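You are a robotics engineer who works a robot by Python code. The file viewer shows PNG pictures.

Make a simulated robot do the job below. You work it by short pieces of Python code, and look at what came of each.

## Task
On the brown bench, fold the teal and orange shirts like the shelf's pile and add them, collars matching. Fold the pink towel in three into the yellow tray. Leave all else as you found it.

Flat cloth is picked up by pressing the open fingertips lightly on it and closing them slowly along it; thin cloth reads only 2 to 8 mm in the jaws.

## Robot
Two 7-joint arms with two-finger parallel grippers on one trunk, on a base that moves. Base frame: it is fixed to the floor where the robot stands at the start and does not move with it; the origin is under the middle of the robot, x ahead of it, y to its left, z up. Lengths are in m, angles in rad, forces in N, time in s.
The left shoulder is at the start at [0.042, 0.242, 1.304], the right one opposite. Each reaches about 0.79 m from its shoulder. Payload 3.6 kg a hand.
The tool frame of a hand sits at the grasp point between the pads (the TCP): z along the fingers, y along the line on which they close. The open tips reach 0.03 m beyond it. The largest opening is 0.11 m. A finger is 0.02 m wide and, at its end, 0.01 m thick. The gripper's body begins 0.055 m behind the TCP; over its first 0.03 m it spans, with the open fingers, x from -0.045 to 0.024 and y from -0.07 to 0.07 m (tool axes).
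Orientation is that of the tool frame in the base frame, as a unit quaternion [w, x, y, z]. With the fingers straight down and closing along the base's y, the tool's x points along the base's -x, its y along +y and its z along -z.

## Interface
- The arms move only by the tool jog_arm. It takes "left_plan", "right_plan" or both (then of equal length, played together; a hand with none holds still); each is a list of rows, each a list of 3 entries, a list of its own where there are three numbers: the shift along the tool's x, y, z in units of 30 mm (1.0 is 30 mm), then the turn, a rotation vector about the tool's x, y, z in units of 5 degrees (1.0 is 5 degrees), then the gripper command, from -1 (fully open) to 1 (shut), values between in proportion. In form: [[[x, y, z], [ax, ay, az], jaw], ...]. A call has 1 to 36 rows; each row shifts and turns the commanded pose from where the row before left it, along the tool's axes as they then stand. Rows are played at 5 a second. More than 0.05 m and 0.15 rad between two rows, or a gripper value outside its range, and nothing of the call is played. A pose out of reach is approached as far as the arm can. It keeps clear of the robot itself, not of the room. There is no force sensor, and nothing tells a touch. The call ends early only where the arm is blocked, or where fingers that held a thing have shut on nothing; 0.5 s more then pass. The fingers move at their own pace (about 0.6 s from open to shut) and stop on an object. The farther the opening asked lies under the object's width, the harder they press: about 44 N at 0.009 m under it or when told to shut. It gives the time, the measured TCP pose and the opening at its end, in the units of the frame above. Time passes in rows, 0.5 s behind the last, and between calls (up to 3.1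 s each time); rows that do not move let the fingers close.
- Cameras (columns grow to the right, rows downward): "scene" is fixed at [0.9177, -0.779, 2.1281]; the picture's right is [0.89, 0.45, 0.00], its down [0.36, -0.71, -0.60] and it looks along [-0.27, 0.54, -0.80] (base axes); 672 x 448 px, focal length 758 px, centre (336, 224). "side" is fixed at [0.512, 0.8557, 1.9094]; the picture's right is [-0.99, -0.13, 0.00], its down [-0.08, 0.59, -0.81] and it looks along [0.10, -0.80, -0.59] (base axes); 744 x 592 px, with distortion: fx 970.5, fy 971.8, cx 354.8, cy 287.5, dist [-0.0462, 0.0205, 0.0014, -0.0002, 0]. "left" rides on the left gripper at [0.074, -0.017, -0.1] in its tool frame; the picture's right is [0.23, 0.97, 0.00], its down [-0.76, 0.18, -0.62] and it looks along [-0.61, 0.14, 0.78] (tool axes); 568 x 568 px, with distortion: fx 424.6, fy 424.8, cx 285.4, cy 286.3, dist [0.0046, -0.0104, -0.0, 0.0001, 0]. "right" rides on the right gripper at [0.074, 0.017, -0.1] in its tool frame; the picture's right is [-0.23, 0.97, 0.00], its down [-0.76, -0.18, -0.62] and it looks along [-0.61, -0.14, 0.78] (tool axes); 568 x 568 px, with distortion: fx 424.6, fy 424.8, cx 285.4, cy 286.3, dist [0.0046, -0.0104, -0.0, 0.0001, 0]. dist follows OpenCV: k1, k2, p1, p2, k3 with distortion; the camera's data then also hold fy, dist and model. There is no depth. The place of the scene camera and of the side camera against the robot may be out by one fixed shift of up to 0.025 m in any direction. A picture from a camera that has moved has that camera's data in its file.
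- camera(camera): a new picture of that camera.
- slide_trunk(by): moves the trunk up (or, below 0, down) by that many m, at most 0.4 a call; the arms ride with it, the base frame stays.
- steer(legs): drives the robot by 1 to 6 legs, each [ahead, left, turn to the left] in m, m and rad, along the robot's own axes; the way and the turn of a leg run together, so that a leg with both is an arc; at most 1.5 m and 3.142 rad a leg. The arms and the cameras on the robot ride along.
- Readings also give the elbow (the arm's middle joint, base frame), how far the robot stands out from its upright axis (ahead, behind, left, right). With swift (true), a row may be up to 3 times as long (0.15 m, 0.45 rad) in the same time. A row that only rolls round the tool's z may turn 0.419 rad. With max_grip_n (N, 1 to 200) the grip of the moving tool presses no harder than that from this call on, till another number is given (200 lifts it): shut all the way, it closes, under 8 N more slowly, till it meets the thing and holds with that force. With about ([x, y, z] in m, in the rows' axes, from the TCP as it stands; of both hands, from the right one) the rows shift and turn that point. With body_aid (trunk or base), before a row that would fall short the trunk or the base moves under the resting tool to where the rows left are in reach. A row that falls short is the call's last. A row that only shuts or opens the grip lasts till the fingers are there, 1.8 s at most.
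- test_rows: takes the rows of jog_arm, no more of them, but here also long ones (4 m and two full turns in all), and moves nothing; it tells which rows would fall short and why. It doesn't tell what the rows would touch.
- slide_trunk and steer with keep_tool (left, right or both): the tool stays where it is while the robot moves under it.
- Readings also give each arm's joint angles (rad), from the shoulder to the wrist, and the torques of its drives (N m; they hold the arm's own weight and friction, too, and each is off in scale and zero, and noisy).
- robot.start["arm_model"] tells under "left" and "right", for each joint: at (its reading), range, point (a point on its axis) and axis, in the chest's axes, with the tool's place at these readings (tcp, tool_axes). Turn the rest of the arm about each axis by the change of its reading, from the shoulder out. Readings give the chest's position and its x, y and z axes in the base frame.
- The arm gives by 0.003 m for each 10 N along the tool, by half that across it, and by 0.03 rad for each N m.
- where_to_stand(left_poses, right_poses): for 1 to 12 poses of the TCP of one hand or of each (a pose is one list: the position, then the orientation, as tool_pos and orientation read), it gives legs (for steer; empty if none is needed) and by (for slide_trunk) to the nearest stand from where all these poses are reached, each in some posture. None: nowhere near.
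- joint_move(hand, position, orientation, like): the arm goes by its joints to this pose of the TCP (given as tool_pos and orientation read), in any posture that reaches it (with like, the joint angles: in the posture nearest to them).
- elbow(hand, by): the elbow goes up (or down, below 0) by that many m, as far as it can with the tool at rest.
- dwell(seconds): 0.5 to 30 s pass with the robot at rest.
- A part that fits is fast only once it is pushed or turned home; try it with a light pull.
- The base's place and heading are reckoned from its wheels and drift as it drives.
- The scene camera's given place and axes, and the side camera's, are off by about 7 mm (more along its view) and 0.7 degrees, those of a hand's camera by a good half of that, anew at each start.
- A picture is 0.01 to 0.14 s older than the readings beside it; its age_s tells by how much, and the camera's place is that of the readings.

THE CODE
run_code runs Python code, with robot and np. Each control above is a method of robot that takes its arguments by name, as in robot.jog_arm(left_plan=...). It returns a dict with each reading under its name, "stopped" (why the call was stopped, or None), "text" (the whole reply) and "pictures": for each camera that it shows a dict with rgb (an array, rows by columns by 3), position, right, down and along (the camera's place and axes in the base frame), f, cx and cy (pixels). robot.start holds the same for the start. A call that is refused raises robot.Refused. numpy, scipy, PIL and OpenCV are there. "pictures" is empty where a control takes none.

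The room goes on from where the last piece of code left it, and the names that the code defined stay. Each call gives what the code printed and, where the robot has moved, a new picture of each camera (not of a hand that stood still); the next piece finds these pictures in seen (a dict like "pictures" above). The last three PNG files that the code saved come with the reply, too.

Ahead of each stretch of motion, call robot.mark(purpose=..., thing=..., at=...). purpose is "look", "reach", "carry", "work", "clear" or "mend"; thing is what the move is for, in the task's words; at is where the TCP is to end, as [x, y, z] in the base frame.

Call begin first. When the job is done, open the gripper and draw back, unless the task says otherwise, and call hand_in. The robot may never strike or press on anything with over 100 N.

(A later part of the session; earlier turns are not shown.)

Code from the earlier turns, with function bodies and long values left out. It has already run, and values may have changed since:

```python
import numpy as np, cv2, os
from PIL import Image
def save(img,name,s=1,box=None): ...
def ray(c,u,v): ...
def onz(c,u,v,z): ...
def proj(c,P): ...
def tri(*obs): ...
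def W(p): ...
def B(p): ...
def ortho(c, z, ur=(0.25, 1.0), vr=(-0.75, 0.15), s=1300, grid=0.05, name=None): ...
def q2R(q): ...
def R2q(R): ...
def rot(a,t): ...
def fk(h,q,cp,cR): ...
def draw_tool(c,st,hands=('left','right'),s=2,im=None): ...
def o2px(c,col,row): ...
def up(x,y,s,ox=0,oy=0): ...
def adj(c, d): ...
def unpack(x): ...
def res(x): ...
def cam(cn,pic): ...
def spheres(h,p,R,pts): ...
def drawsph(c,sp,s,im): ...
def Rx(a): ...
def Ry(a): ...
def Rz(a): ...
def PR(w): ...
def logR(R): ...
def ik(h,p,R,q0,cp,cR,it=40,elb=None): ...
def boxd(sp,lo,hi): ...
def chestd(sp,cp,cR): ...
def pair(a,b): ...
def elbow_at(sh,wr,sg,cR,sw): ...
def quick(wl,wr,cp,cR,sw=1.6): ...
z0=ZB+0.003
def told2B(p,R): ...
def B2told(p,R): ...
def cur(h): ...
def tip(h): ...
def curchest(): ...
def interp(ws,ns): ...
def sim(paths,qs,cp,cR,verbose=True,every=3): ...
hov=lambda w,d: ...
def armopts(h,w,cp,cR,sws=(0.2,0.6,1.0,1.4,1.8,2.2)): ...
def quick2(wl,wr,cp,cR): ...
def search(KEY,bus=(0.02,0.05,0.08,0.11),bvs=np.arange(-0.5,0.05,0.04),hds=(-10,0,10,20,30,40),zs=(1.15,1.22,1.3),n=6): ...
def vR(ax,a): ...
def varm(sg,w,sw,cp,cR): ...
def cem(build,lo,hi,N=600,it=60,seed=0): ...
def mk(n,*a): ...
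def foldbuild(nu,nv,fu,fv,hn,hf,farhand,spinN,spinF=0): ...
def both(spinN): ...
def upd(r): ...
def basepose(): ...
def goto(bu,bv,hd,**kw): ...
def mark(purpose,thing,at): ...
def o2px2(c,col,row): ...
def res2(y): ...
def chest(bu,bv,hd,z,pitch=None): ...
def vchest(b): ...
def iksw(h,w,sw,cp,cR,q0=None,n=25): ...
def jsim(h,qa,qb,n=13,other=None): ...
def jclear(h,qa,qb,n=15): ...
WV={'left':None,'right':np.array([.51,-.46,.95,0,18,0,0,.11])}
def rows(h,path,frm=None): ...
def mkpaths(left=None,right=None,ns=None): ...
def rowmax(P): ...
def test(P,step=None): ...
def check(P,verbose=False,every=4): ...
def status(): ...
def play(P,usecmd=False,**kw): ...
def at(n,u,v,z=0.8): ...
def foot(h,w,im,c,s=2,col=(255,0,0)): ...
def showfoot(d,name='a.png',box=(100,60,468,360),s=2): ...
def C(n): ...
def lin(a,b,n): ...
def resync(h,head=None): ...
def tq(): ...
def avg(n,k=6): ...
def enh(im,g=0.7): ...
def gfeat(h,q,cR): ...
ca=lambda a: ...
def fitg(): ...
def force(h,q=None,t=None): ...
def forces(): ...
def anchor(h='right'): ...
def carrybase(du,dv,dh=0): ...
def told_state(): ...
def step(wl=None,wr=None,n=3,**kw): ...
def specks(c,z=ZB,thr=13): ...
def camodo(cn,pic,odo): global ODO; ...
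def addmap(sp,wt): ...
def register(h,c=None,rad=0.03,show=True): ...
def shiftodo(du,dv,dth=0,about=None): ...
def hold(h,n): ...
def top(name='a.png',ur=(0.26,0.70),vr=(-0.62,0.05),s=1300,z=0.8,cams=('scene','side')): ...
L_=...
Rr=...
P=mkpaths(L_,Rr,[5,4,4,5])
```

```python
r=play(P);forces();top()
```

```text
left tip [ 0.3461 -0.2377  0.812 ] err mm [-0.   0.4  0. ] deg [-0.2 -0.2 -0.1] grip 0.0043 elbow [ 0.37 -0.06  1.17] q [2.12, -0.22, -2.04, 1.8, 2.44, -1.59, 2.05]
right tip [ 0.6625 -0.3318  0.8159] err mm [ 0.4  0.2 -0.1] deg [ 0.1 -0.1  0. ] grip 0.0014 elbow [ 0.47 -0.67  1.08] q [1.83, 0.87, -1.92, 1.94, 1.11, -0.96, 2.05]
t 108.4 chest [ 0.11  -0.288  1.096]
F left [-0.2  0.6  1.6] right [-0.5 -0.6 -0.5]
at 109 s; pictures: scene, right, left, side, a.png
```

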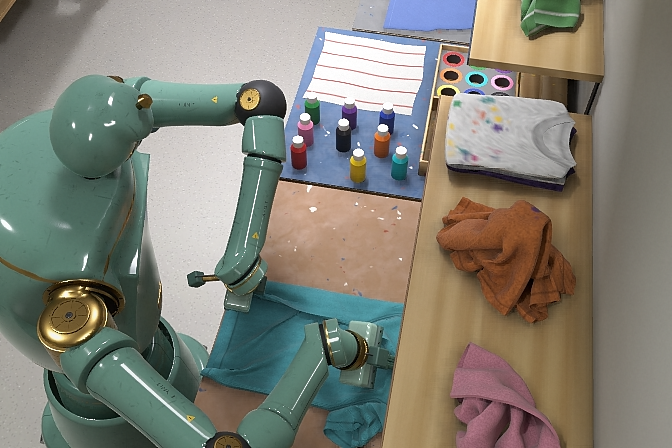

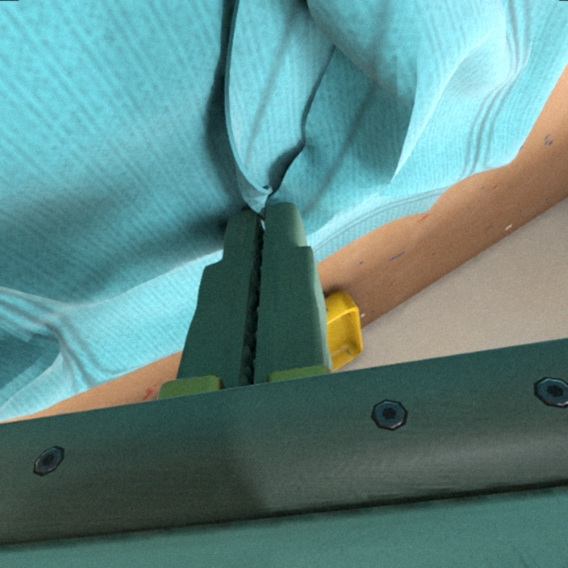

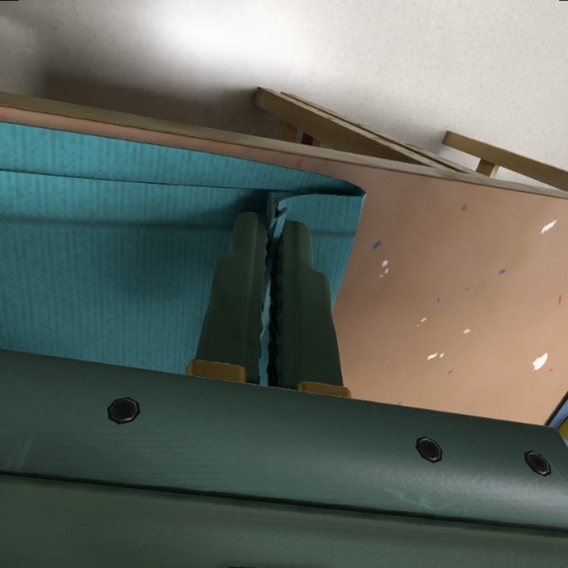

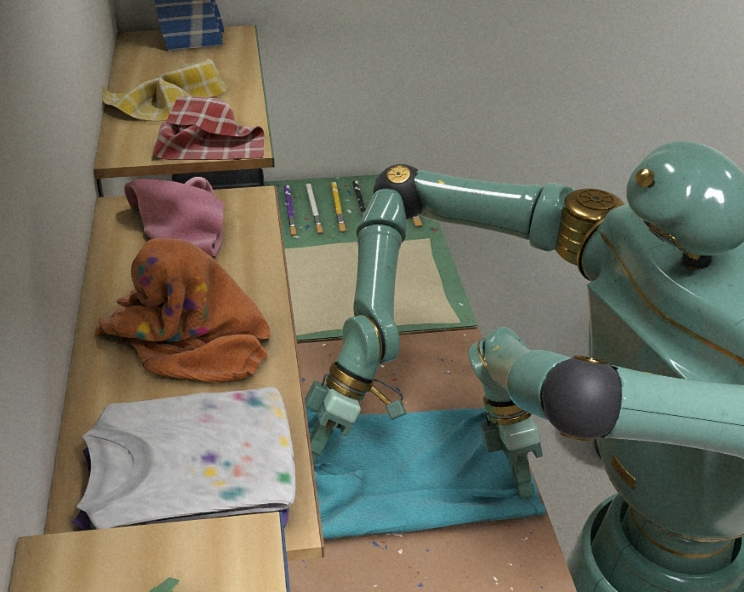

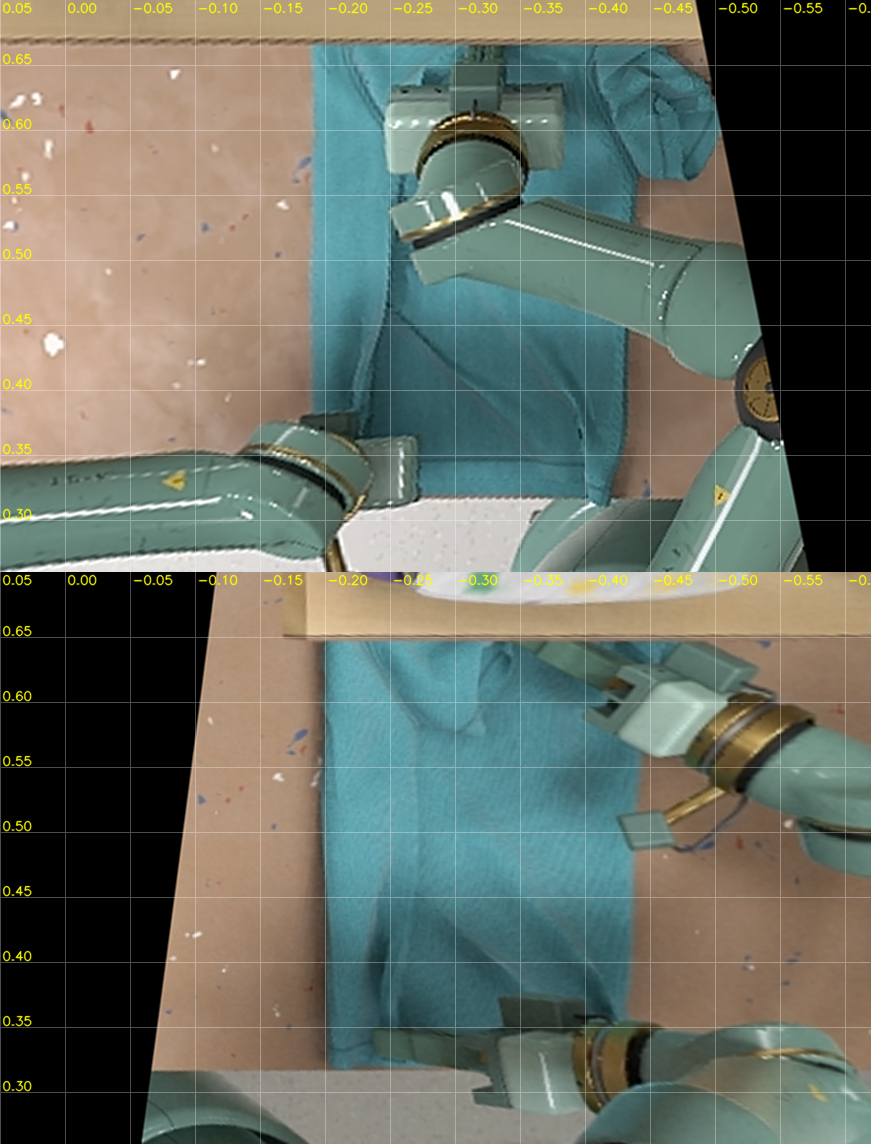

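```python
mark('clear','teal shirt',[.58,-.44,.93])
L_=[[.346,-.243,.810,0,-10,20,0,.022],[.347,-.268,.822,0,-10,18,0,.03],[.352,-.285,.87,0,-12,8,0,.04]]
Rr=[[.662,-.337,.814,0,30,24,0,.022],[.660,-.362,.83,0,30,20,0,.035],[.62,-.40,.90,0,22,6,0,.06]]
P=mkpaths(L_,Rr,[3,3,5]);check(P);r=play(P,usecmd=True);top()
```

```text
close: {('left', 'chest'): (0.016, 9), 'pair': (0.069, 10)}
left tip [ 0.3519 -0.2846  0.8701] err mm [-0.2  0.4  0.1] deg [ 0.  -0.1 -0.1] grip 0.0407 elbow [ 0.37 -0.04  1.18] q [2.13, -0.14, -1.84, 1.78, 2.52, -1.63, 2.0]
right tip [ 0.6207 -0.3992  0.9   ] err mm [0.7 0.8 0. ] deg [-0.  -0.1  0.1] grip 0.0608 elbow [ 0.44 -0.69  1.16] q [2.2, 0.93, -2.0, 2.07, 1.74, -1.42, 1.87]
t 111.6 chest [ 0.11  -0.288  1.096]
at 112 s; pictures: scene, right, left, side, a.png
```

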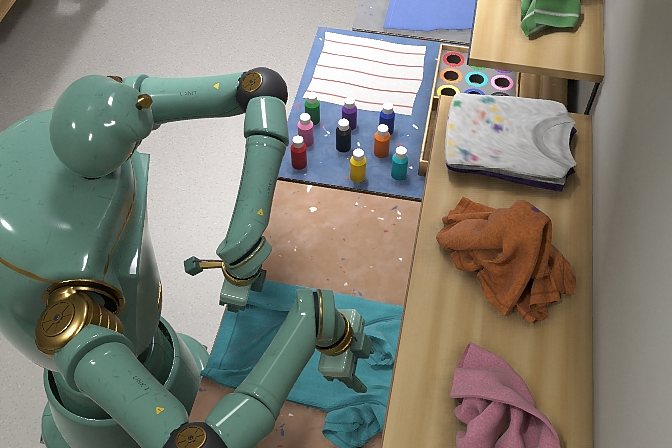

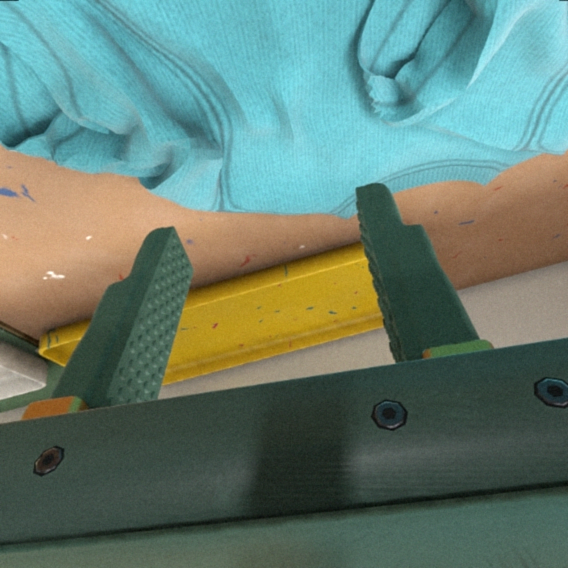

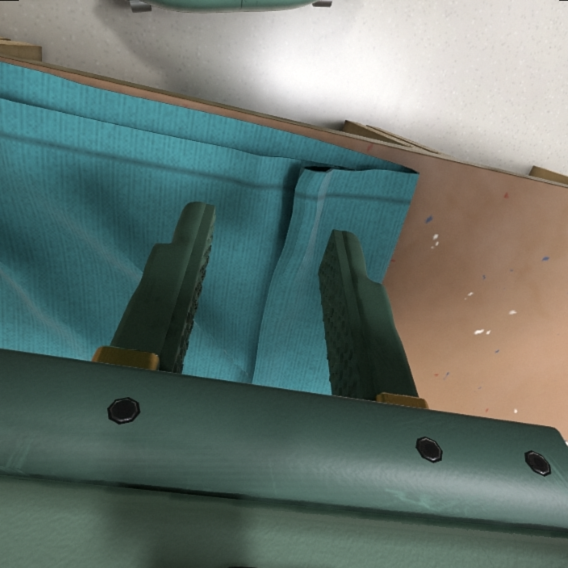

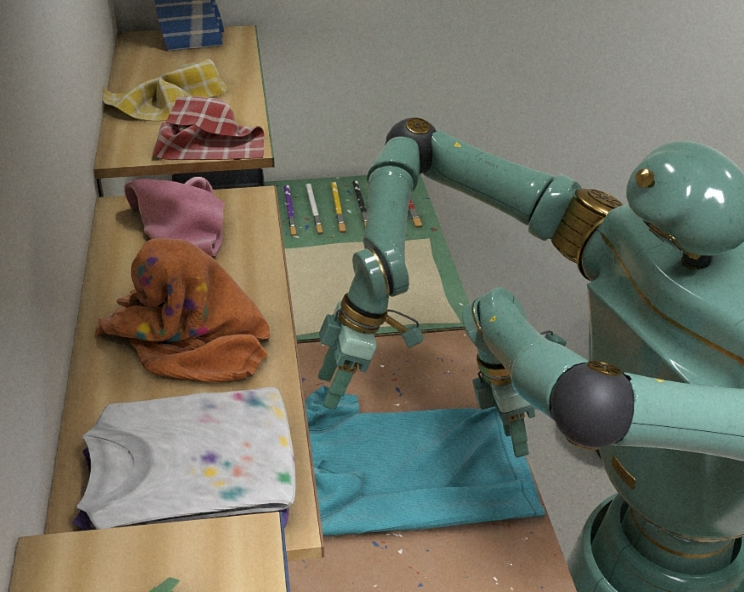

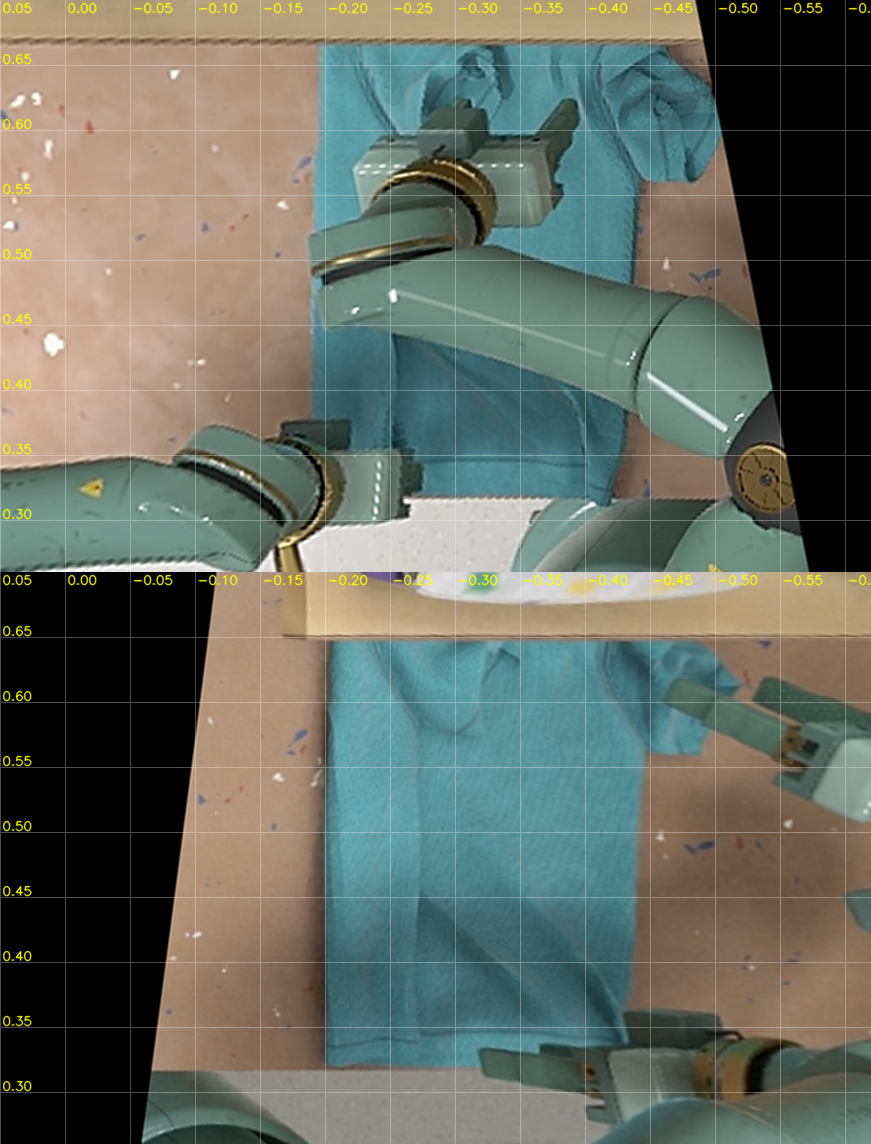

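```python
c=C('right');c['rgb']=enh(avg('right',4),1.5);ortho(c,0.803,ur=(0.56,0.84),vr=(-0.58,-0.16),s=3200,name='a.png')
a=enh(avg('scene'),0.8);b=enh(avg('side'),0.8)
Image.fromarray(np.hstack([cv2.resize(a[385:448,310:400],None,fx=9,fy=9,interpolation=cv2.INTER_CUBIC),cv2.resize(b[375:438,300:375],None,fx=9,fy=9,interpolation=cv2.INTER_CUBIC)])).save('b.png')
register('right');register('left');
```

```text
right n 4 / 7 true-told at tip (u,v,rot,z) [-2.7 -2.7 10.1 -2.7] sd [1.1 0.8 3.7 0.7] rms 0.24
left n 7 / 9 true-told at tip (u,v,rot,z) [-3.9  3.   1.   3.5] sd [ 2.4  2.3 10.1  2.5] rms 1.1
at 112 s; pictures: a.png, b.png
```

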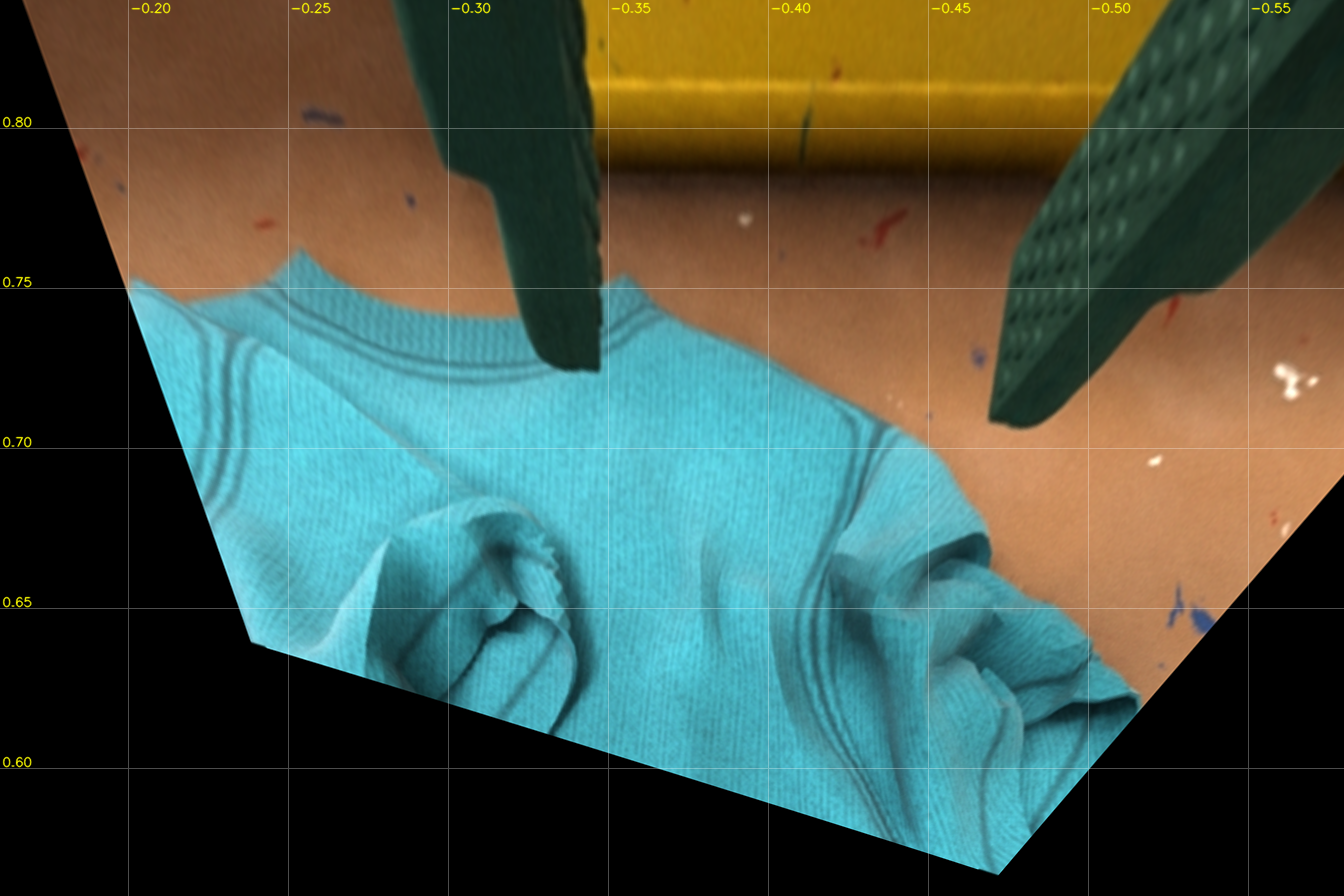

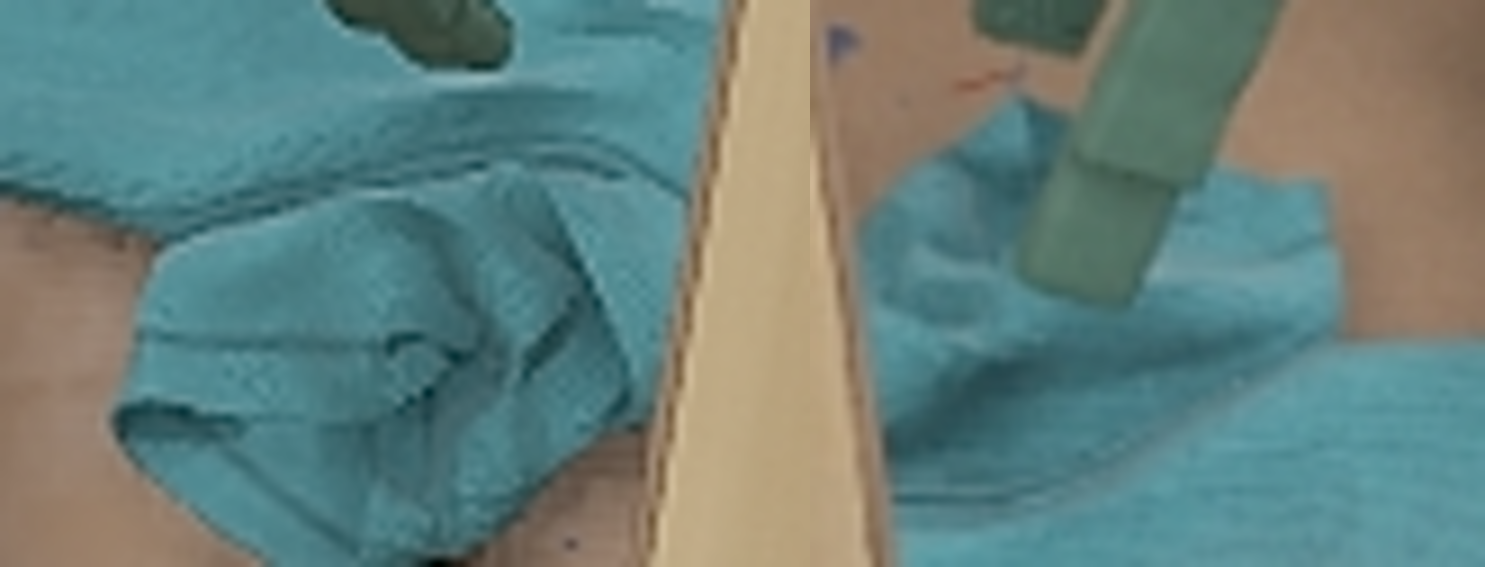

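```python
def grab(h,w,dv=(0,0,0),n=6,gap=0.004,rise=0.004):
    """rows from the open pose w: close slowly to gap while shifting by dv, then shut while rising"""
    w=np.array(w,float);a=w.copy();a[:3]+=dv;a[7]=gap;b=a.copy();b[2]+=rise;b[7]=0
    return np.vstack([lin(w,a,n),[b]])
mark('reach','teal shirt',[.64,-.318,.836])
g=[.650,-.318,.8095,0,22,0,0,.046]
P=mkpaths(None,[[.645,-.325,.85,0,22,0,0,.046]],[5]);P['left']=hold('left',5);r=play(P,usecmd=True)
```

```text
left tip [ 0.3518 -0.2845  0.87  ] err mm [-0.3  0.5  0. ] deg [ 0.  -0.1 -0.1] grip 0.0407 elbow [ 0.37 -0.04  1.18] q [2.13, -0.14, -1.84, 1.78, 2.52, -1.63, 2.0]
right tip [ 0.6453 -0.3231  0.8494] err mm [ 0.3  2.  -0.6] deg [-0.3 -0.2 -0. ] grip 0.0472 elbow [ 0.49 -0.59  1.15] q [2.06, 0.58, -2.01, 1.8, 1.71, -1.43, 1.97]
t 112.9 chest [ 0.11  -0.288  1.096]
at 113 s; pictures: scene, right, side
```

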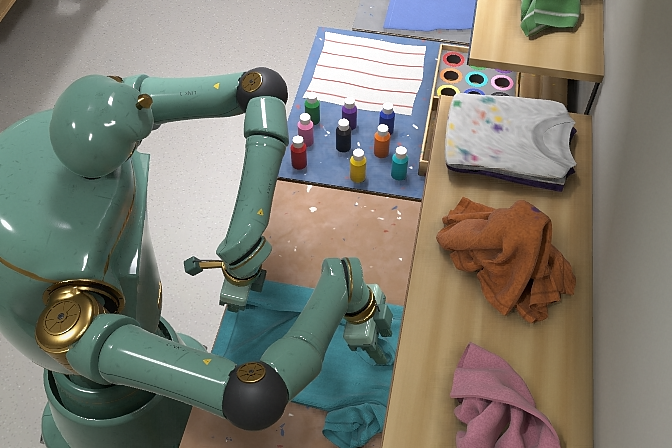

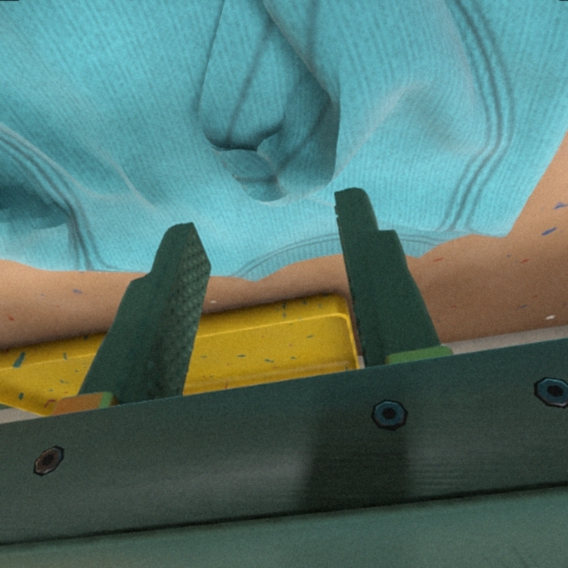

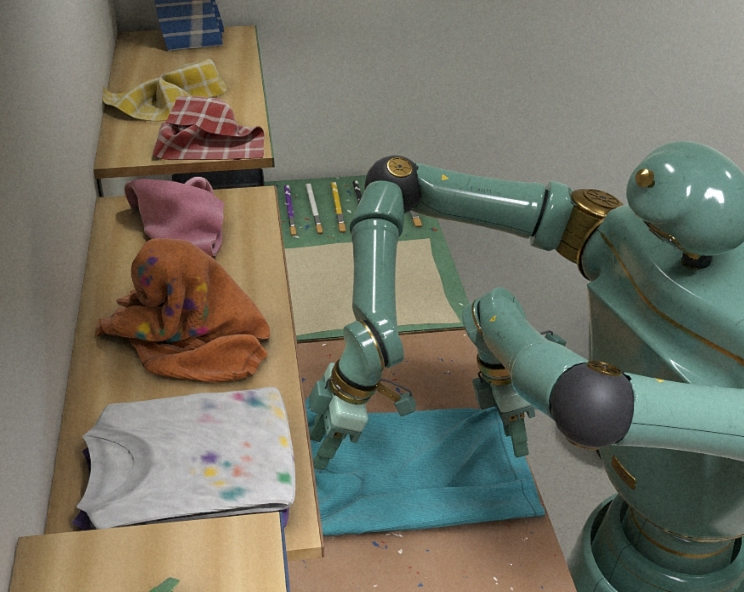

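```python
print(at('right',255,175,0.812),at('right',210,135,0.808),at('right',335,130,0.815))
g=[.657,-.319,.809,0,22,0,0,.044]
showfoot({'right':g},box=(100,0,468,300))
P=mkpaths(None,[g],[4]);G=grab('right',g,(0,0.002,0));P['right']=np.vstack([P['right'],G,interp([G[-1],[.657,-.330,.832,0,24,6,0,0]],[3])]);P['left']=hold('left',len(P['right']));r=play(P,usecmd=True);forces()
```

```text
[ 0.6545 -0.3286  0.812 ] [ 0.6335 -0.34    0.808 ] [ 0.6386 -0.294   0.815 ]
left tip [ 0.3519 -0.2845  0.8702] err mm [-0.2  0.5  0.2] deg [ 0.  -0.1 -0.1] grip 0.0407 elbow [ 0.37 -0.04  1.18] q [2.13, -0.14, -1.84, 1.78, 2.52, -1.63, 2.0]
right tip [ 0.6576 -0.3288  0.832 ] err mm [0.6 1.2 0. ] deg [-0.2 -0.1  0.1] grip 0.0032 elbow [ 0.49 -0.61  1.13] q [2.01, 0.66, -2.01, 1.82, 1.55, -1.28, 1.95]
t 117.5 chest [ 0.111 -0.288  1.095]
F left [0.1 0.2 3.5] right [-0.1  0.4 -1.3]
at 118 s; pictures: scene, right, side, a.png
```

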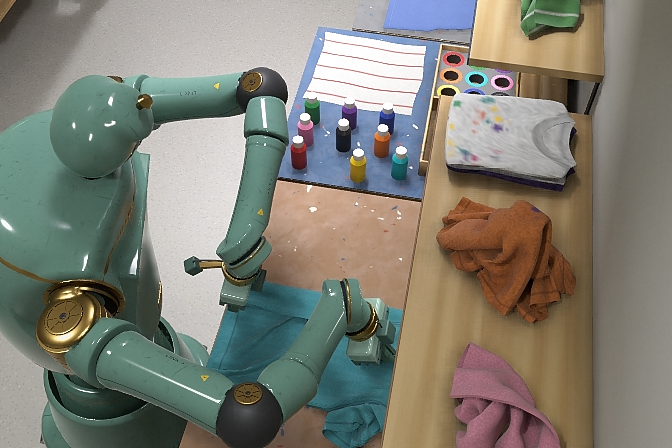

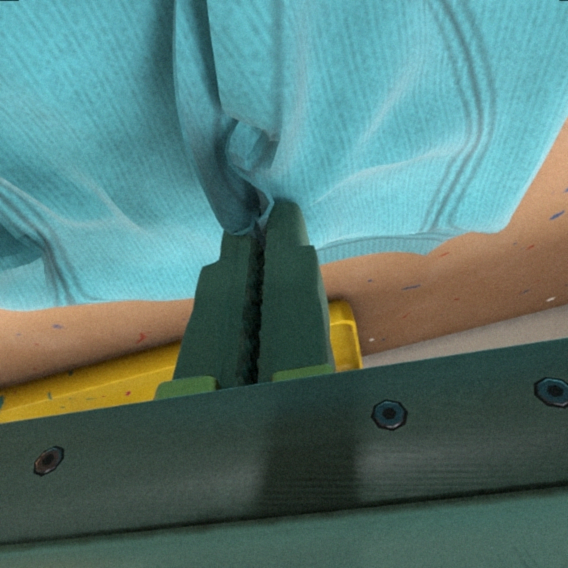

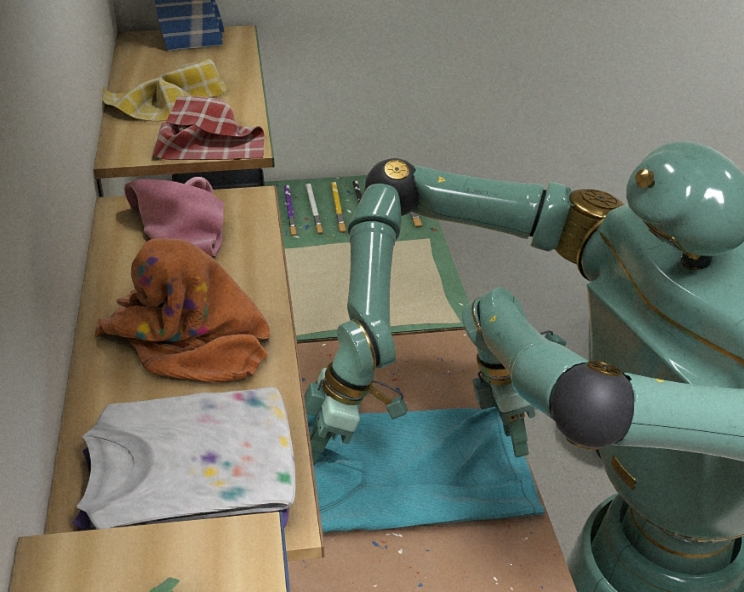

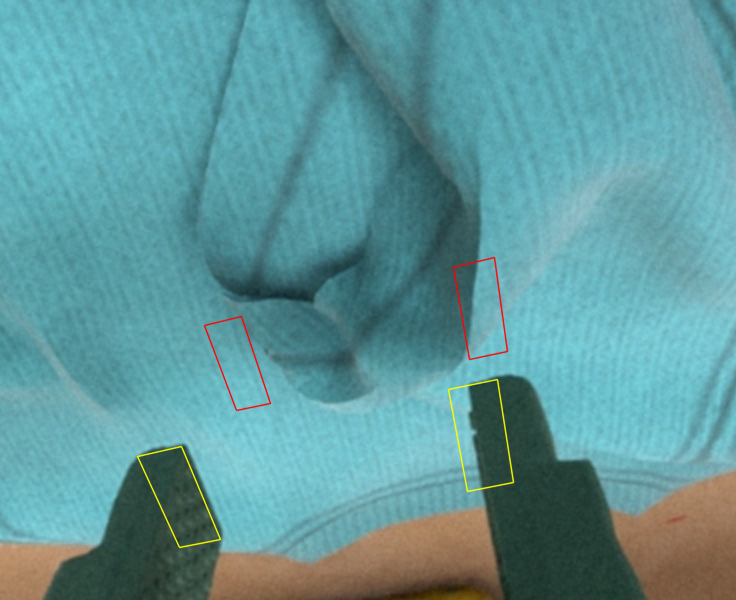

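```python
print('fold corner',at('right',504,231,0.805),'fold',at('right',566,122,0.805),'collar L',at('right',424,254,0.8),'shoulder R',at('right',72,304,0.8))
print('side fold',at('side',326,530,0.802),at('side',430,526,0.802),at('side',543,514,0.802))
```

```text
fold corner [ 0.7554 -0.2117  0.805 ] fold [ 0.6803 -0.2053  0.805 ] collar L [ 0.7654 -0.2541  0.8   ] shoulder R [ 0.7127 -0.444   0.8   ]
side fold [ 0.6414 -0.2122  0.802 ] [ 0.4924 -0.2003  0.802 ] [ 0.3244 -0.2007  0.802 ]
at 118 s; pictures: none, as the robot has not moved
```

```python
mark('work','teal shirt',[.645,-.36,.84])
P=mkpaths(None,[[.655,-.350,.815,0,24,24,0,0]],[4]);P['left']=hold('left',4);r=play(P,usecmd=True)
mark('reach','teal shirt',[.61,-.497,.835])
P=mkpaths(None,[[.655,-.357,.813,0,24,24,0,.024],[.652,-.385,.828,0,24,20,0,.036],[.632,-.44,.865,0,18,6,0,.05],[.620,-.497,.848,0,14,0,-10,.056]],[3,3,4,4]);P['left']=hold('left',14);check(P);r=play(P,usecmd=True)
```

```text
left tip [ 0.3518 -0.2847  0.87  ] err mm [-0.2  0.3  0. ] deg [ 0.  -0.1 -0.1] grip 0.0407 elbow [ 0.37 -0.04  1.18] q [2.13, -0.14, -1.83, 1.78, 2.52, -1.63, 2.01]
right tip [ 0.6553 -0.3494  0.8153] err mm [0.3 0.8 0.4] deg [-0.3 -0.  -0.1] grip 0.0032 elbow [ 0.46 -0.68  1.09] q [1.86, 0.92, -1.93, 1.92, 1.32, -0.92, 1.83]
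t 119.0 chest [ 0.111 -0.288  1.094]
close: {('left', 'chest'): (0.016, 13)}
left tip [ 0.3517 -0.2847  0.87  ] err mm [-0.3  0.3  0. ] deg [ 0.  -0.1 -0.1] grip 0.0407 elbow [ 0.37 -0.04  1.18] q [2.13, -0.14, -1.84, 1.78, 2.52, -1.63, 2.0]
right tip [ 0.6202 -0.4964  0.8487] err mm [0.2 0.5 0.7] deg [ 0.2 -0.1  0.1] grip 0.0569 elbow [ 0.42 -0.73  1.13] q [2.14, 1.09, -2.07, 1.99, 1.81, -1.5, 1.8]
t 122.3 chest [ 0.11  -0.288  1.096]
at 122 s; pictures: scene, right, side
```

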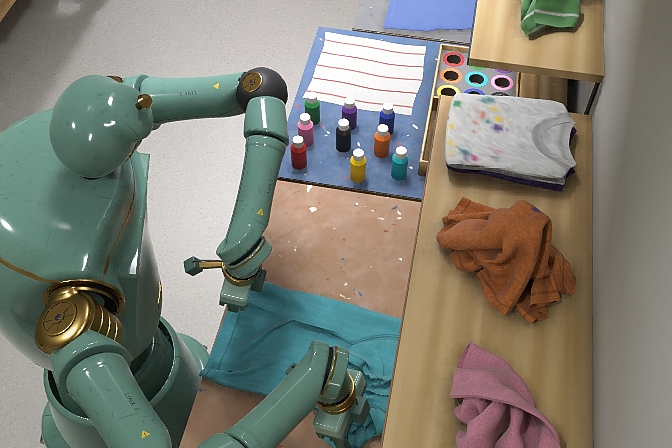

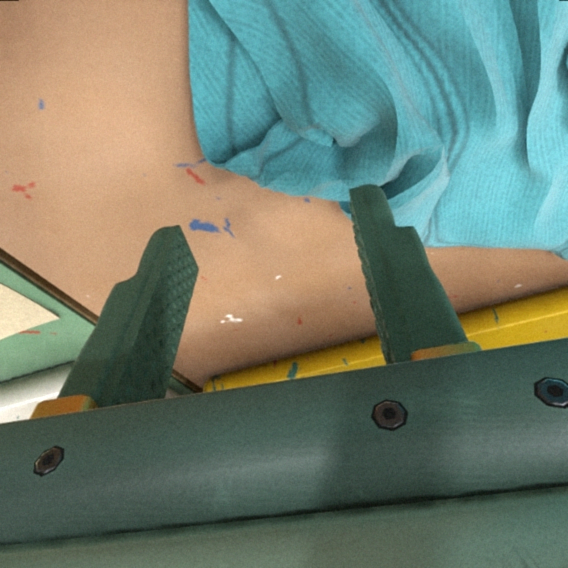

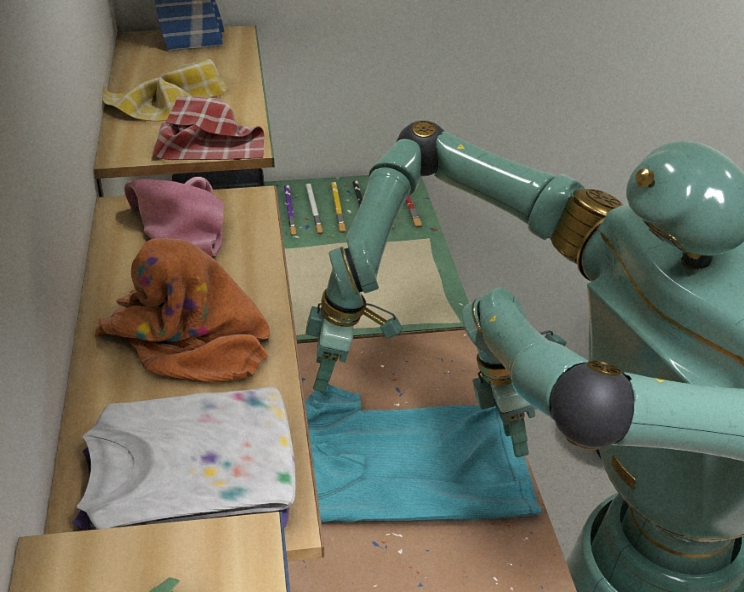

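```python
top(vr=(-0.6,-0.12),s=1500)
c=C('right');c['rgb']=enh(avg('right',4),1.3);ortho(c,0.805,ur=(0.54,0.8),vr=(-0.6,-0.3),s=3400,name='b.png');
```

```text
at 122 s; pictures: a.png, b.png
```

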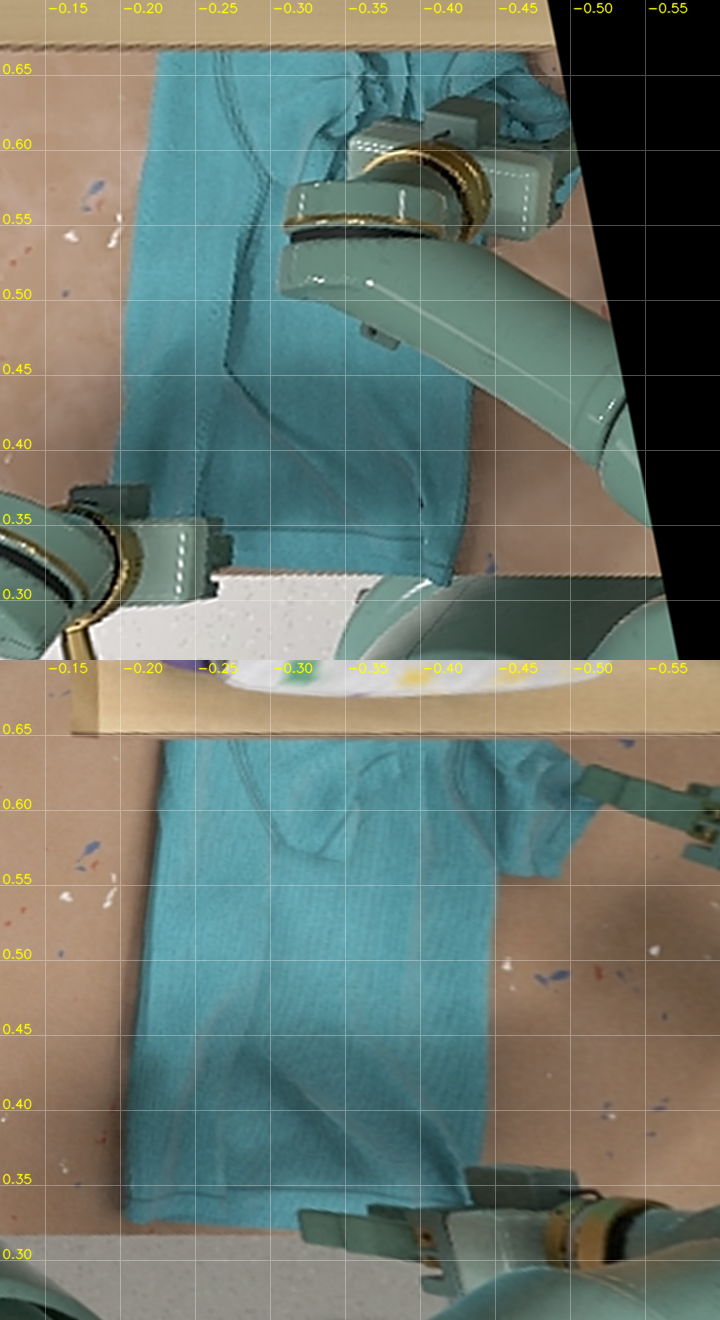

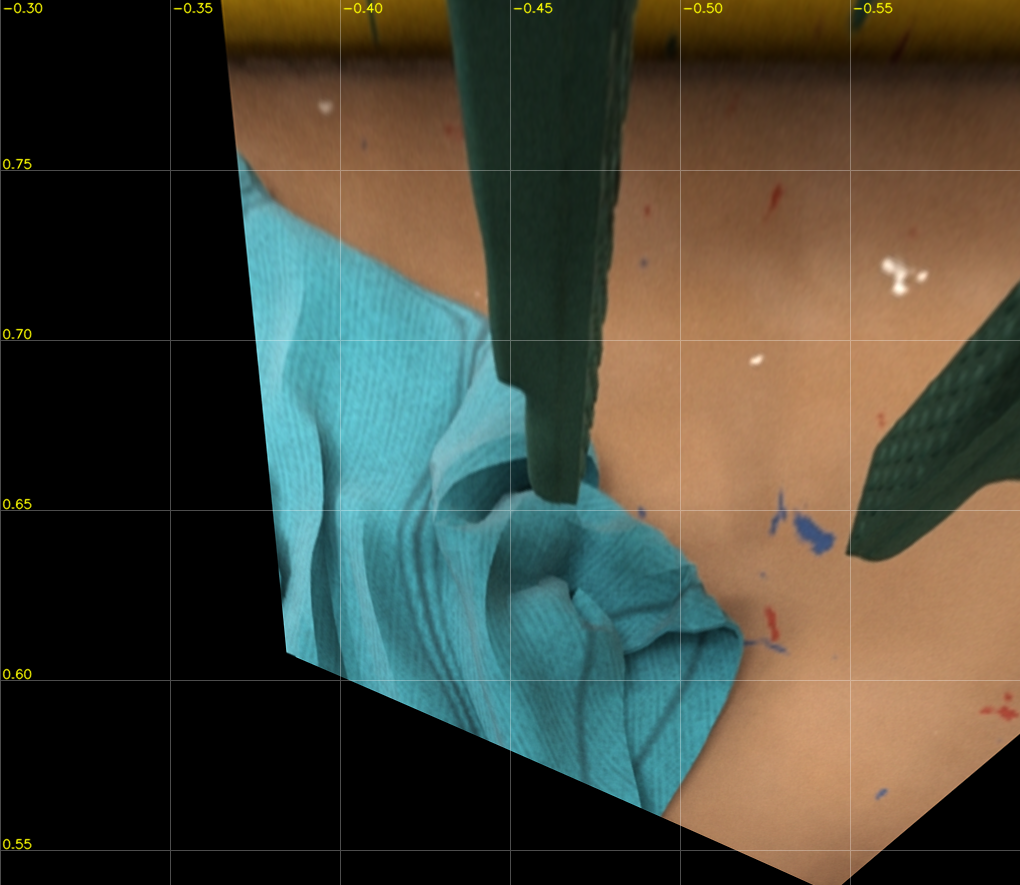

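```python
mark('work','teal shirt',[.62,-.545,.845])
g=[.621,-.494,.8055,0,14,0,-10,.056]
P=mkpaths(None,[g],[4]);G=grab('right',g,(0,0,0),n=7);P['right']=np.vstack([P['right'],G,interp([G[-1],[.624,-.510,.830,0,14,0,-8,0],[.630,-.540,.822,0,14,5,-6,0]],[3,4])]);P['left']=hold('left',len(P['right']));r=play(P,usecmd=True);forces()
```

```text
left tip [ 0.3517 -0.2847  0.8701] err mm [-0.3  0.3  0.1] deg [ 0.  -0.1 -0.1] grip 0.0407 elbow [ 0.37 -0.04  1.18] q [2.12, -0.14, -1.84, 1.77, 2.52, -1.63, 2.0]
right tip [ 0.6304 -0.5393  0.8226] err mm [0.3 0.8 0.6] deg [-0.2 -0.2  0.2] grip 0.0058 elbow [ 0.39 -0.76  1.11] q [2.07, 1.24, -2.06, 1.94, 1.74, -1.32, 1.49]
t 132.2 chest [ 0.11  -0.288  1.097]
F left [0.3 0.1 2.6] right [-1.6 -0.9  1. ]
at 132 s; pictures: scene, right, side
```

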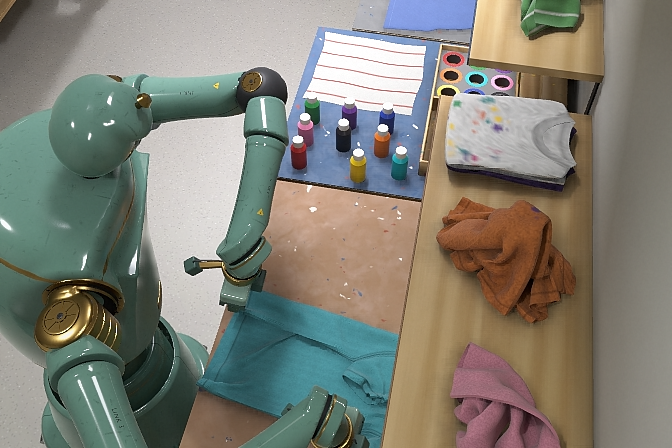

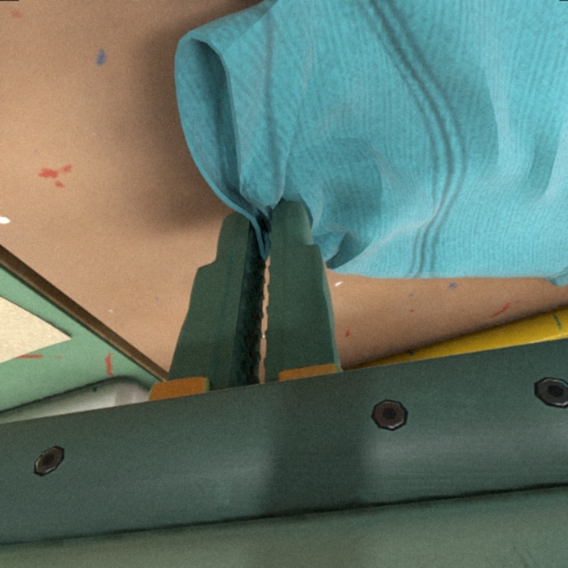

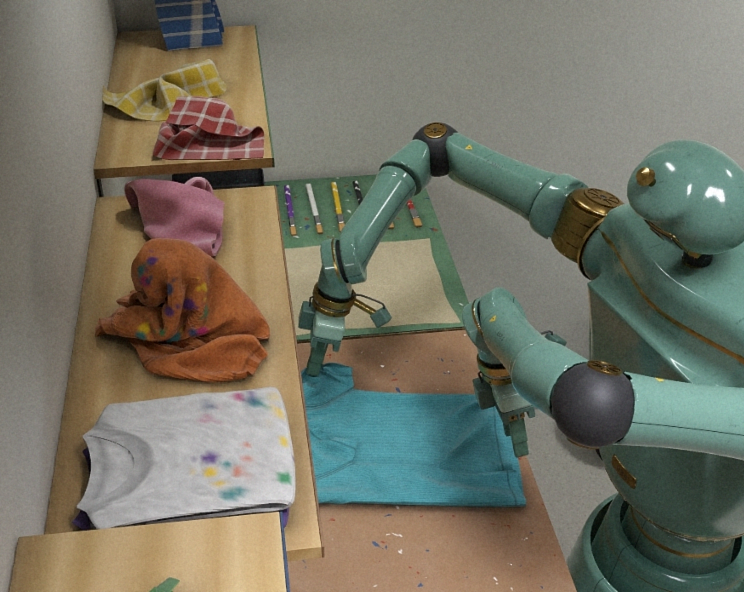

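```python
mark('clear','teal shirt',[.60,-.47,.93])
P=mkpaths(None,[[.630,-.543,.811,0,14,8,-6,0],[.631,-.548,.811,0,14,8,-6,.035],[.628,-.555,.84,0,15,5,-5,.045],[.60,-.47,.90,0,22,0,0,.04]],[2,2,3,5]);P['left']=hold('left',12);check(P);r=play(P,usecmd=True)
top(vr=(-0.65,-0.15),s=1500)
```

```text
close: {('left', 'chest'): (0.017, 11)}
left tip [ 0.352  -0.2846  0.8698] err mm [-0.1  0.4 -0.2] deg [ 0.  -0.1 -0.1] grip 0.0407 elbow [ 0.37 -0.04  1.18] q [2.12, -0.14, -1.84, 1.77, 2.52, -1.63, 2.0]
right tip [ 0.6008 -0.4688  0.9006] err mm [0.7 1.4 0.6] deg [-0.4 -0.2  0.2] grip 0.0407 elbow [ 0.41 -0.73  1.15] q [2.24, 1.11, -2.02, 2.19, 1.77, -1.58, 1.83]
t 135.1 chest [ 0.111 -0.288  1.096]
at 135 s; pictures: scene, right, side, a.png
```

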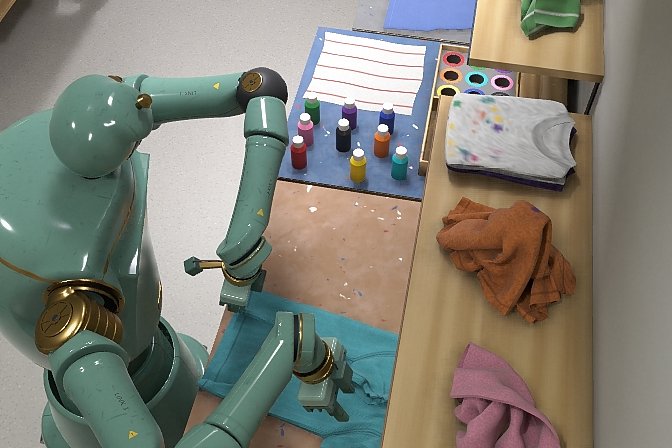

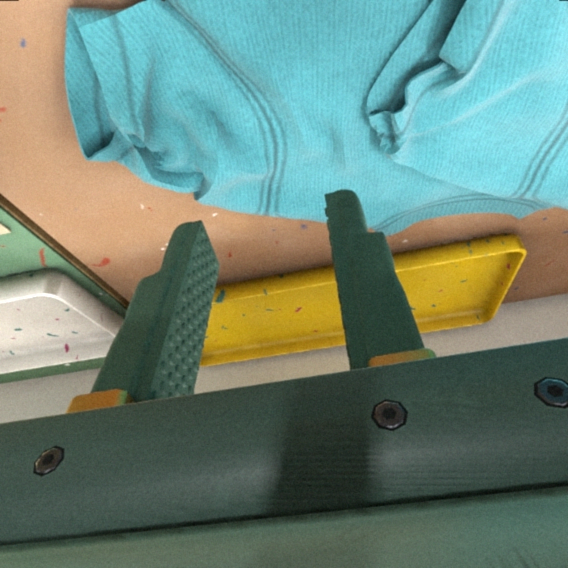

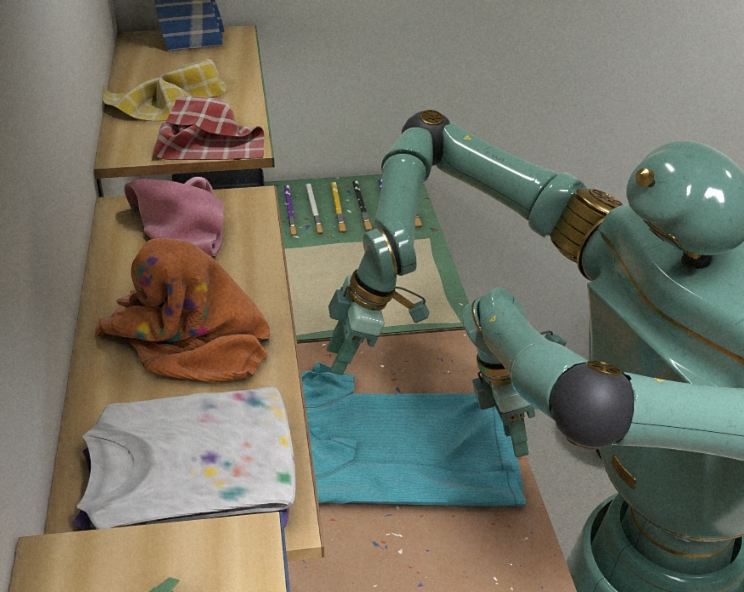

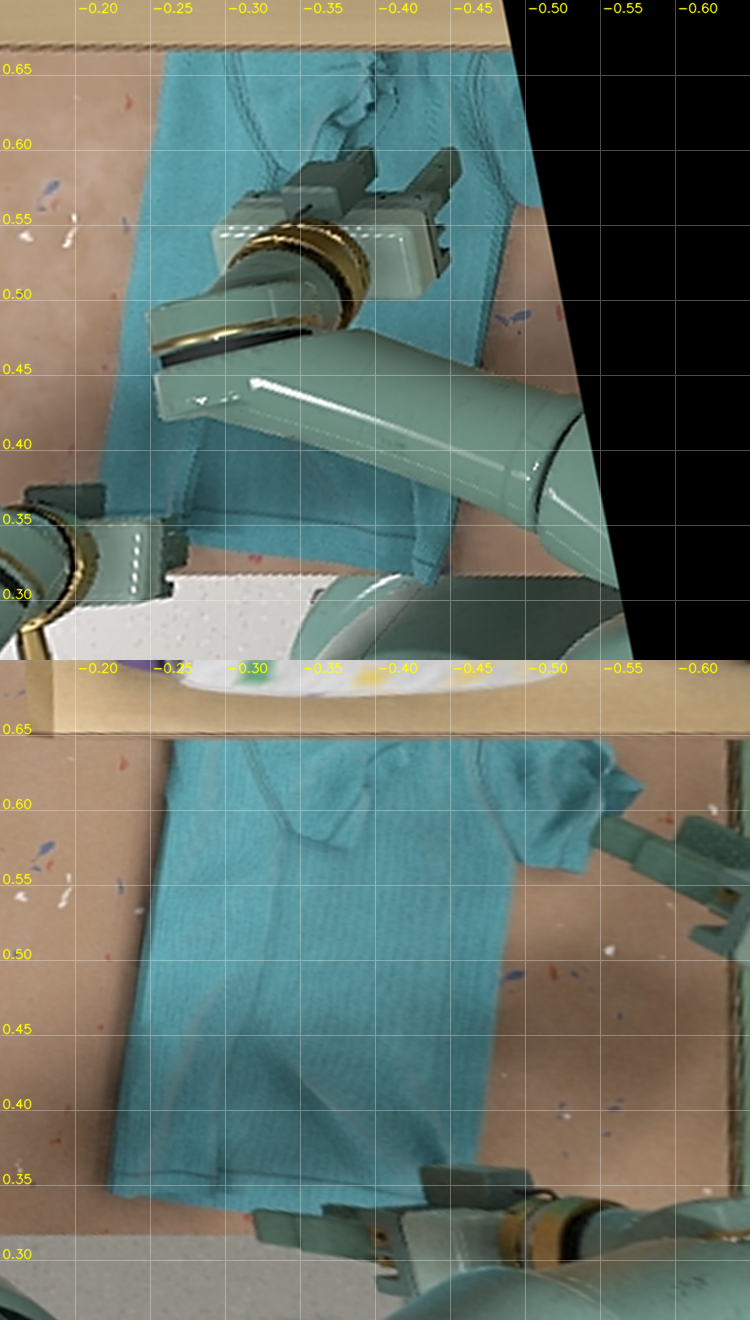

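```python
c=C('right');c['rgb']=enh(avg('right',4),1.3);ortho(c,0.803,ur=(0.54,0.82),vr=(-0.62,-0.2),s=2600,name='b.png');
def fb(X):
    n=len(X);K=[]
    for (nu,nv,fu,fv,z,s) in((.372,-.238,.715,-.285,0,0),(.365,-.235,.712,-.245,.02,0),(.365,-.39,.712,-.40,.15,.5),(.365,-.545,.712,-.555,.015,1)):
        K.append((mk(n,nu,nv,z0+z,0,X[:,4],X[:,5]*s,X[:,6]+X[:,7]*s,0),mk(n,fu,fv,z0+z,0,X[:,8]+(6 if z>.1 else 0),X[:,9]*s,X[:,10]+X[:,11]*s,0)))
    return X[:,:4],K
for hd in(15,25,35):
    xb,M=cem(fb,[-0.05,-0.6,hd-.1,1.094,-20,0,-10,-8,25,0,-8,-8],[0.1,0.2,hd,1.096,5,20,5,8,42,20,8,8],N=200,it=40);print(M.min(1).round(3),M.argmin(1))
```

```text
x [  0.05  -0.49  14.9    1.09 -18.09   0.     5.     8.    42.    20.     8.    -7.89] sw [1.9 1.4 1.9 1.4 1.9 1.5 1.4 2. ] min 0.029
[0.045 0.033 0.029 0.032] [11  7 11  0]
x [  0.05  -0.56  24.9    1.09 -19.06   0.     5.     8.    42.    20.     8.    -4.63] sw [1.9 1.4 1.9 1.5 2.  1.8 1.4 1.4] min 0.029
[0.043 0.029 0.029 0.03 ] [12  7 11  4]
x [  0.07  -0.6   34.9    1.1  -20.     0.     5.     8.    42.    20.     8.    -1.73] sw [2.  1.  1.9 1.2 2.  1.6 1.3 1. ] min 0.015
[0.04  0.03  0.029 0.015] [12 12 11  0]
at 135 s; pictures: b.png
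```

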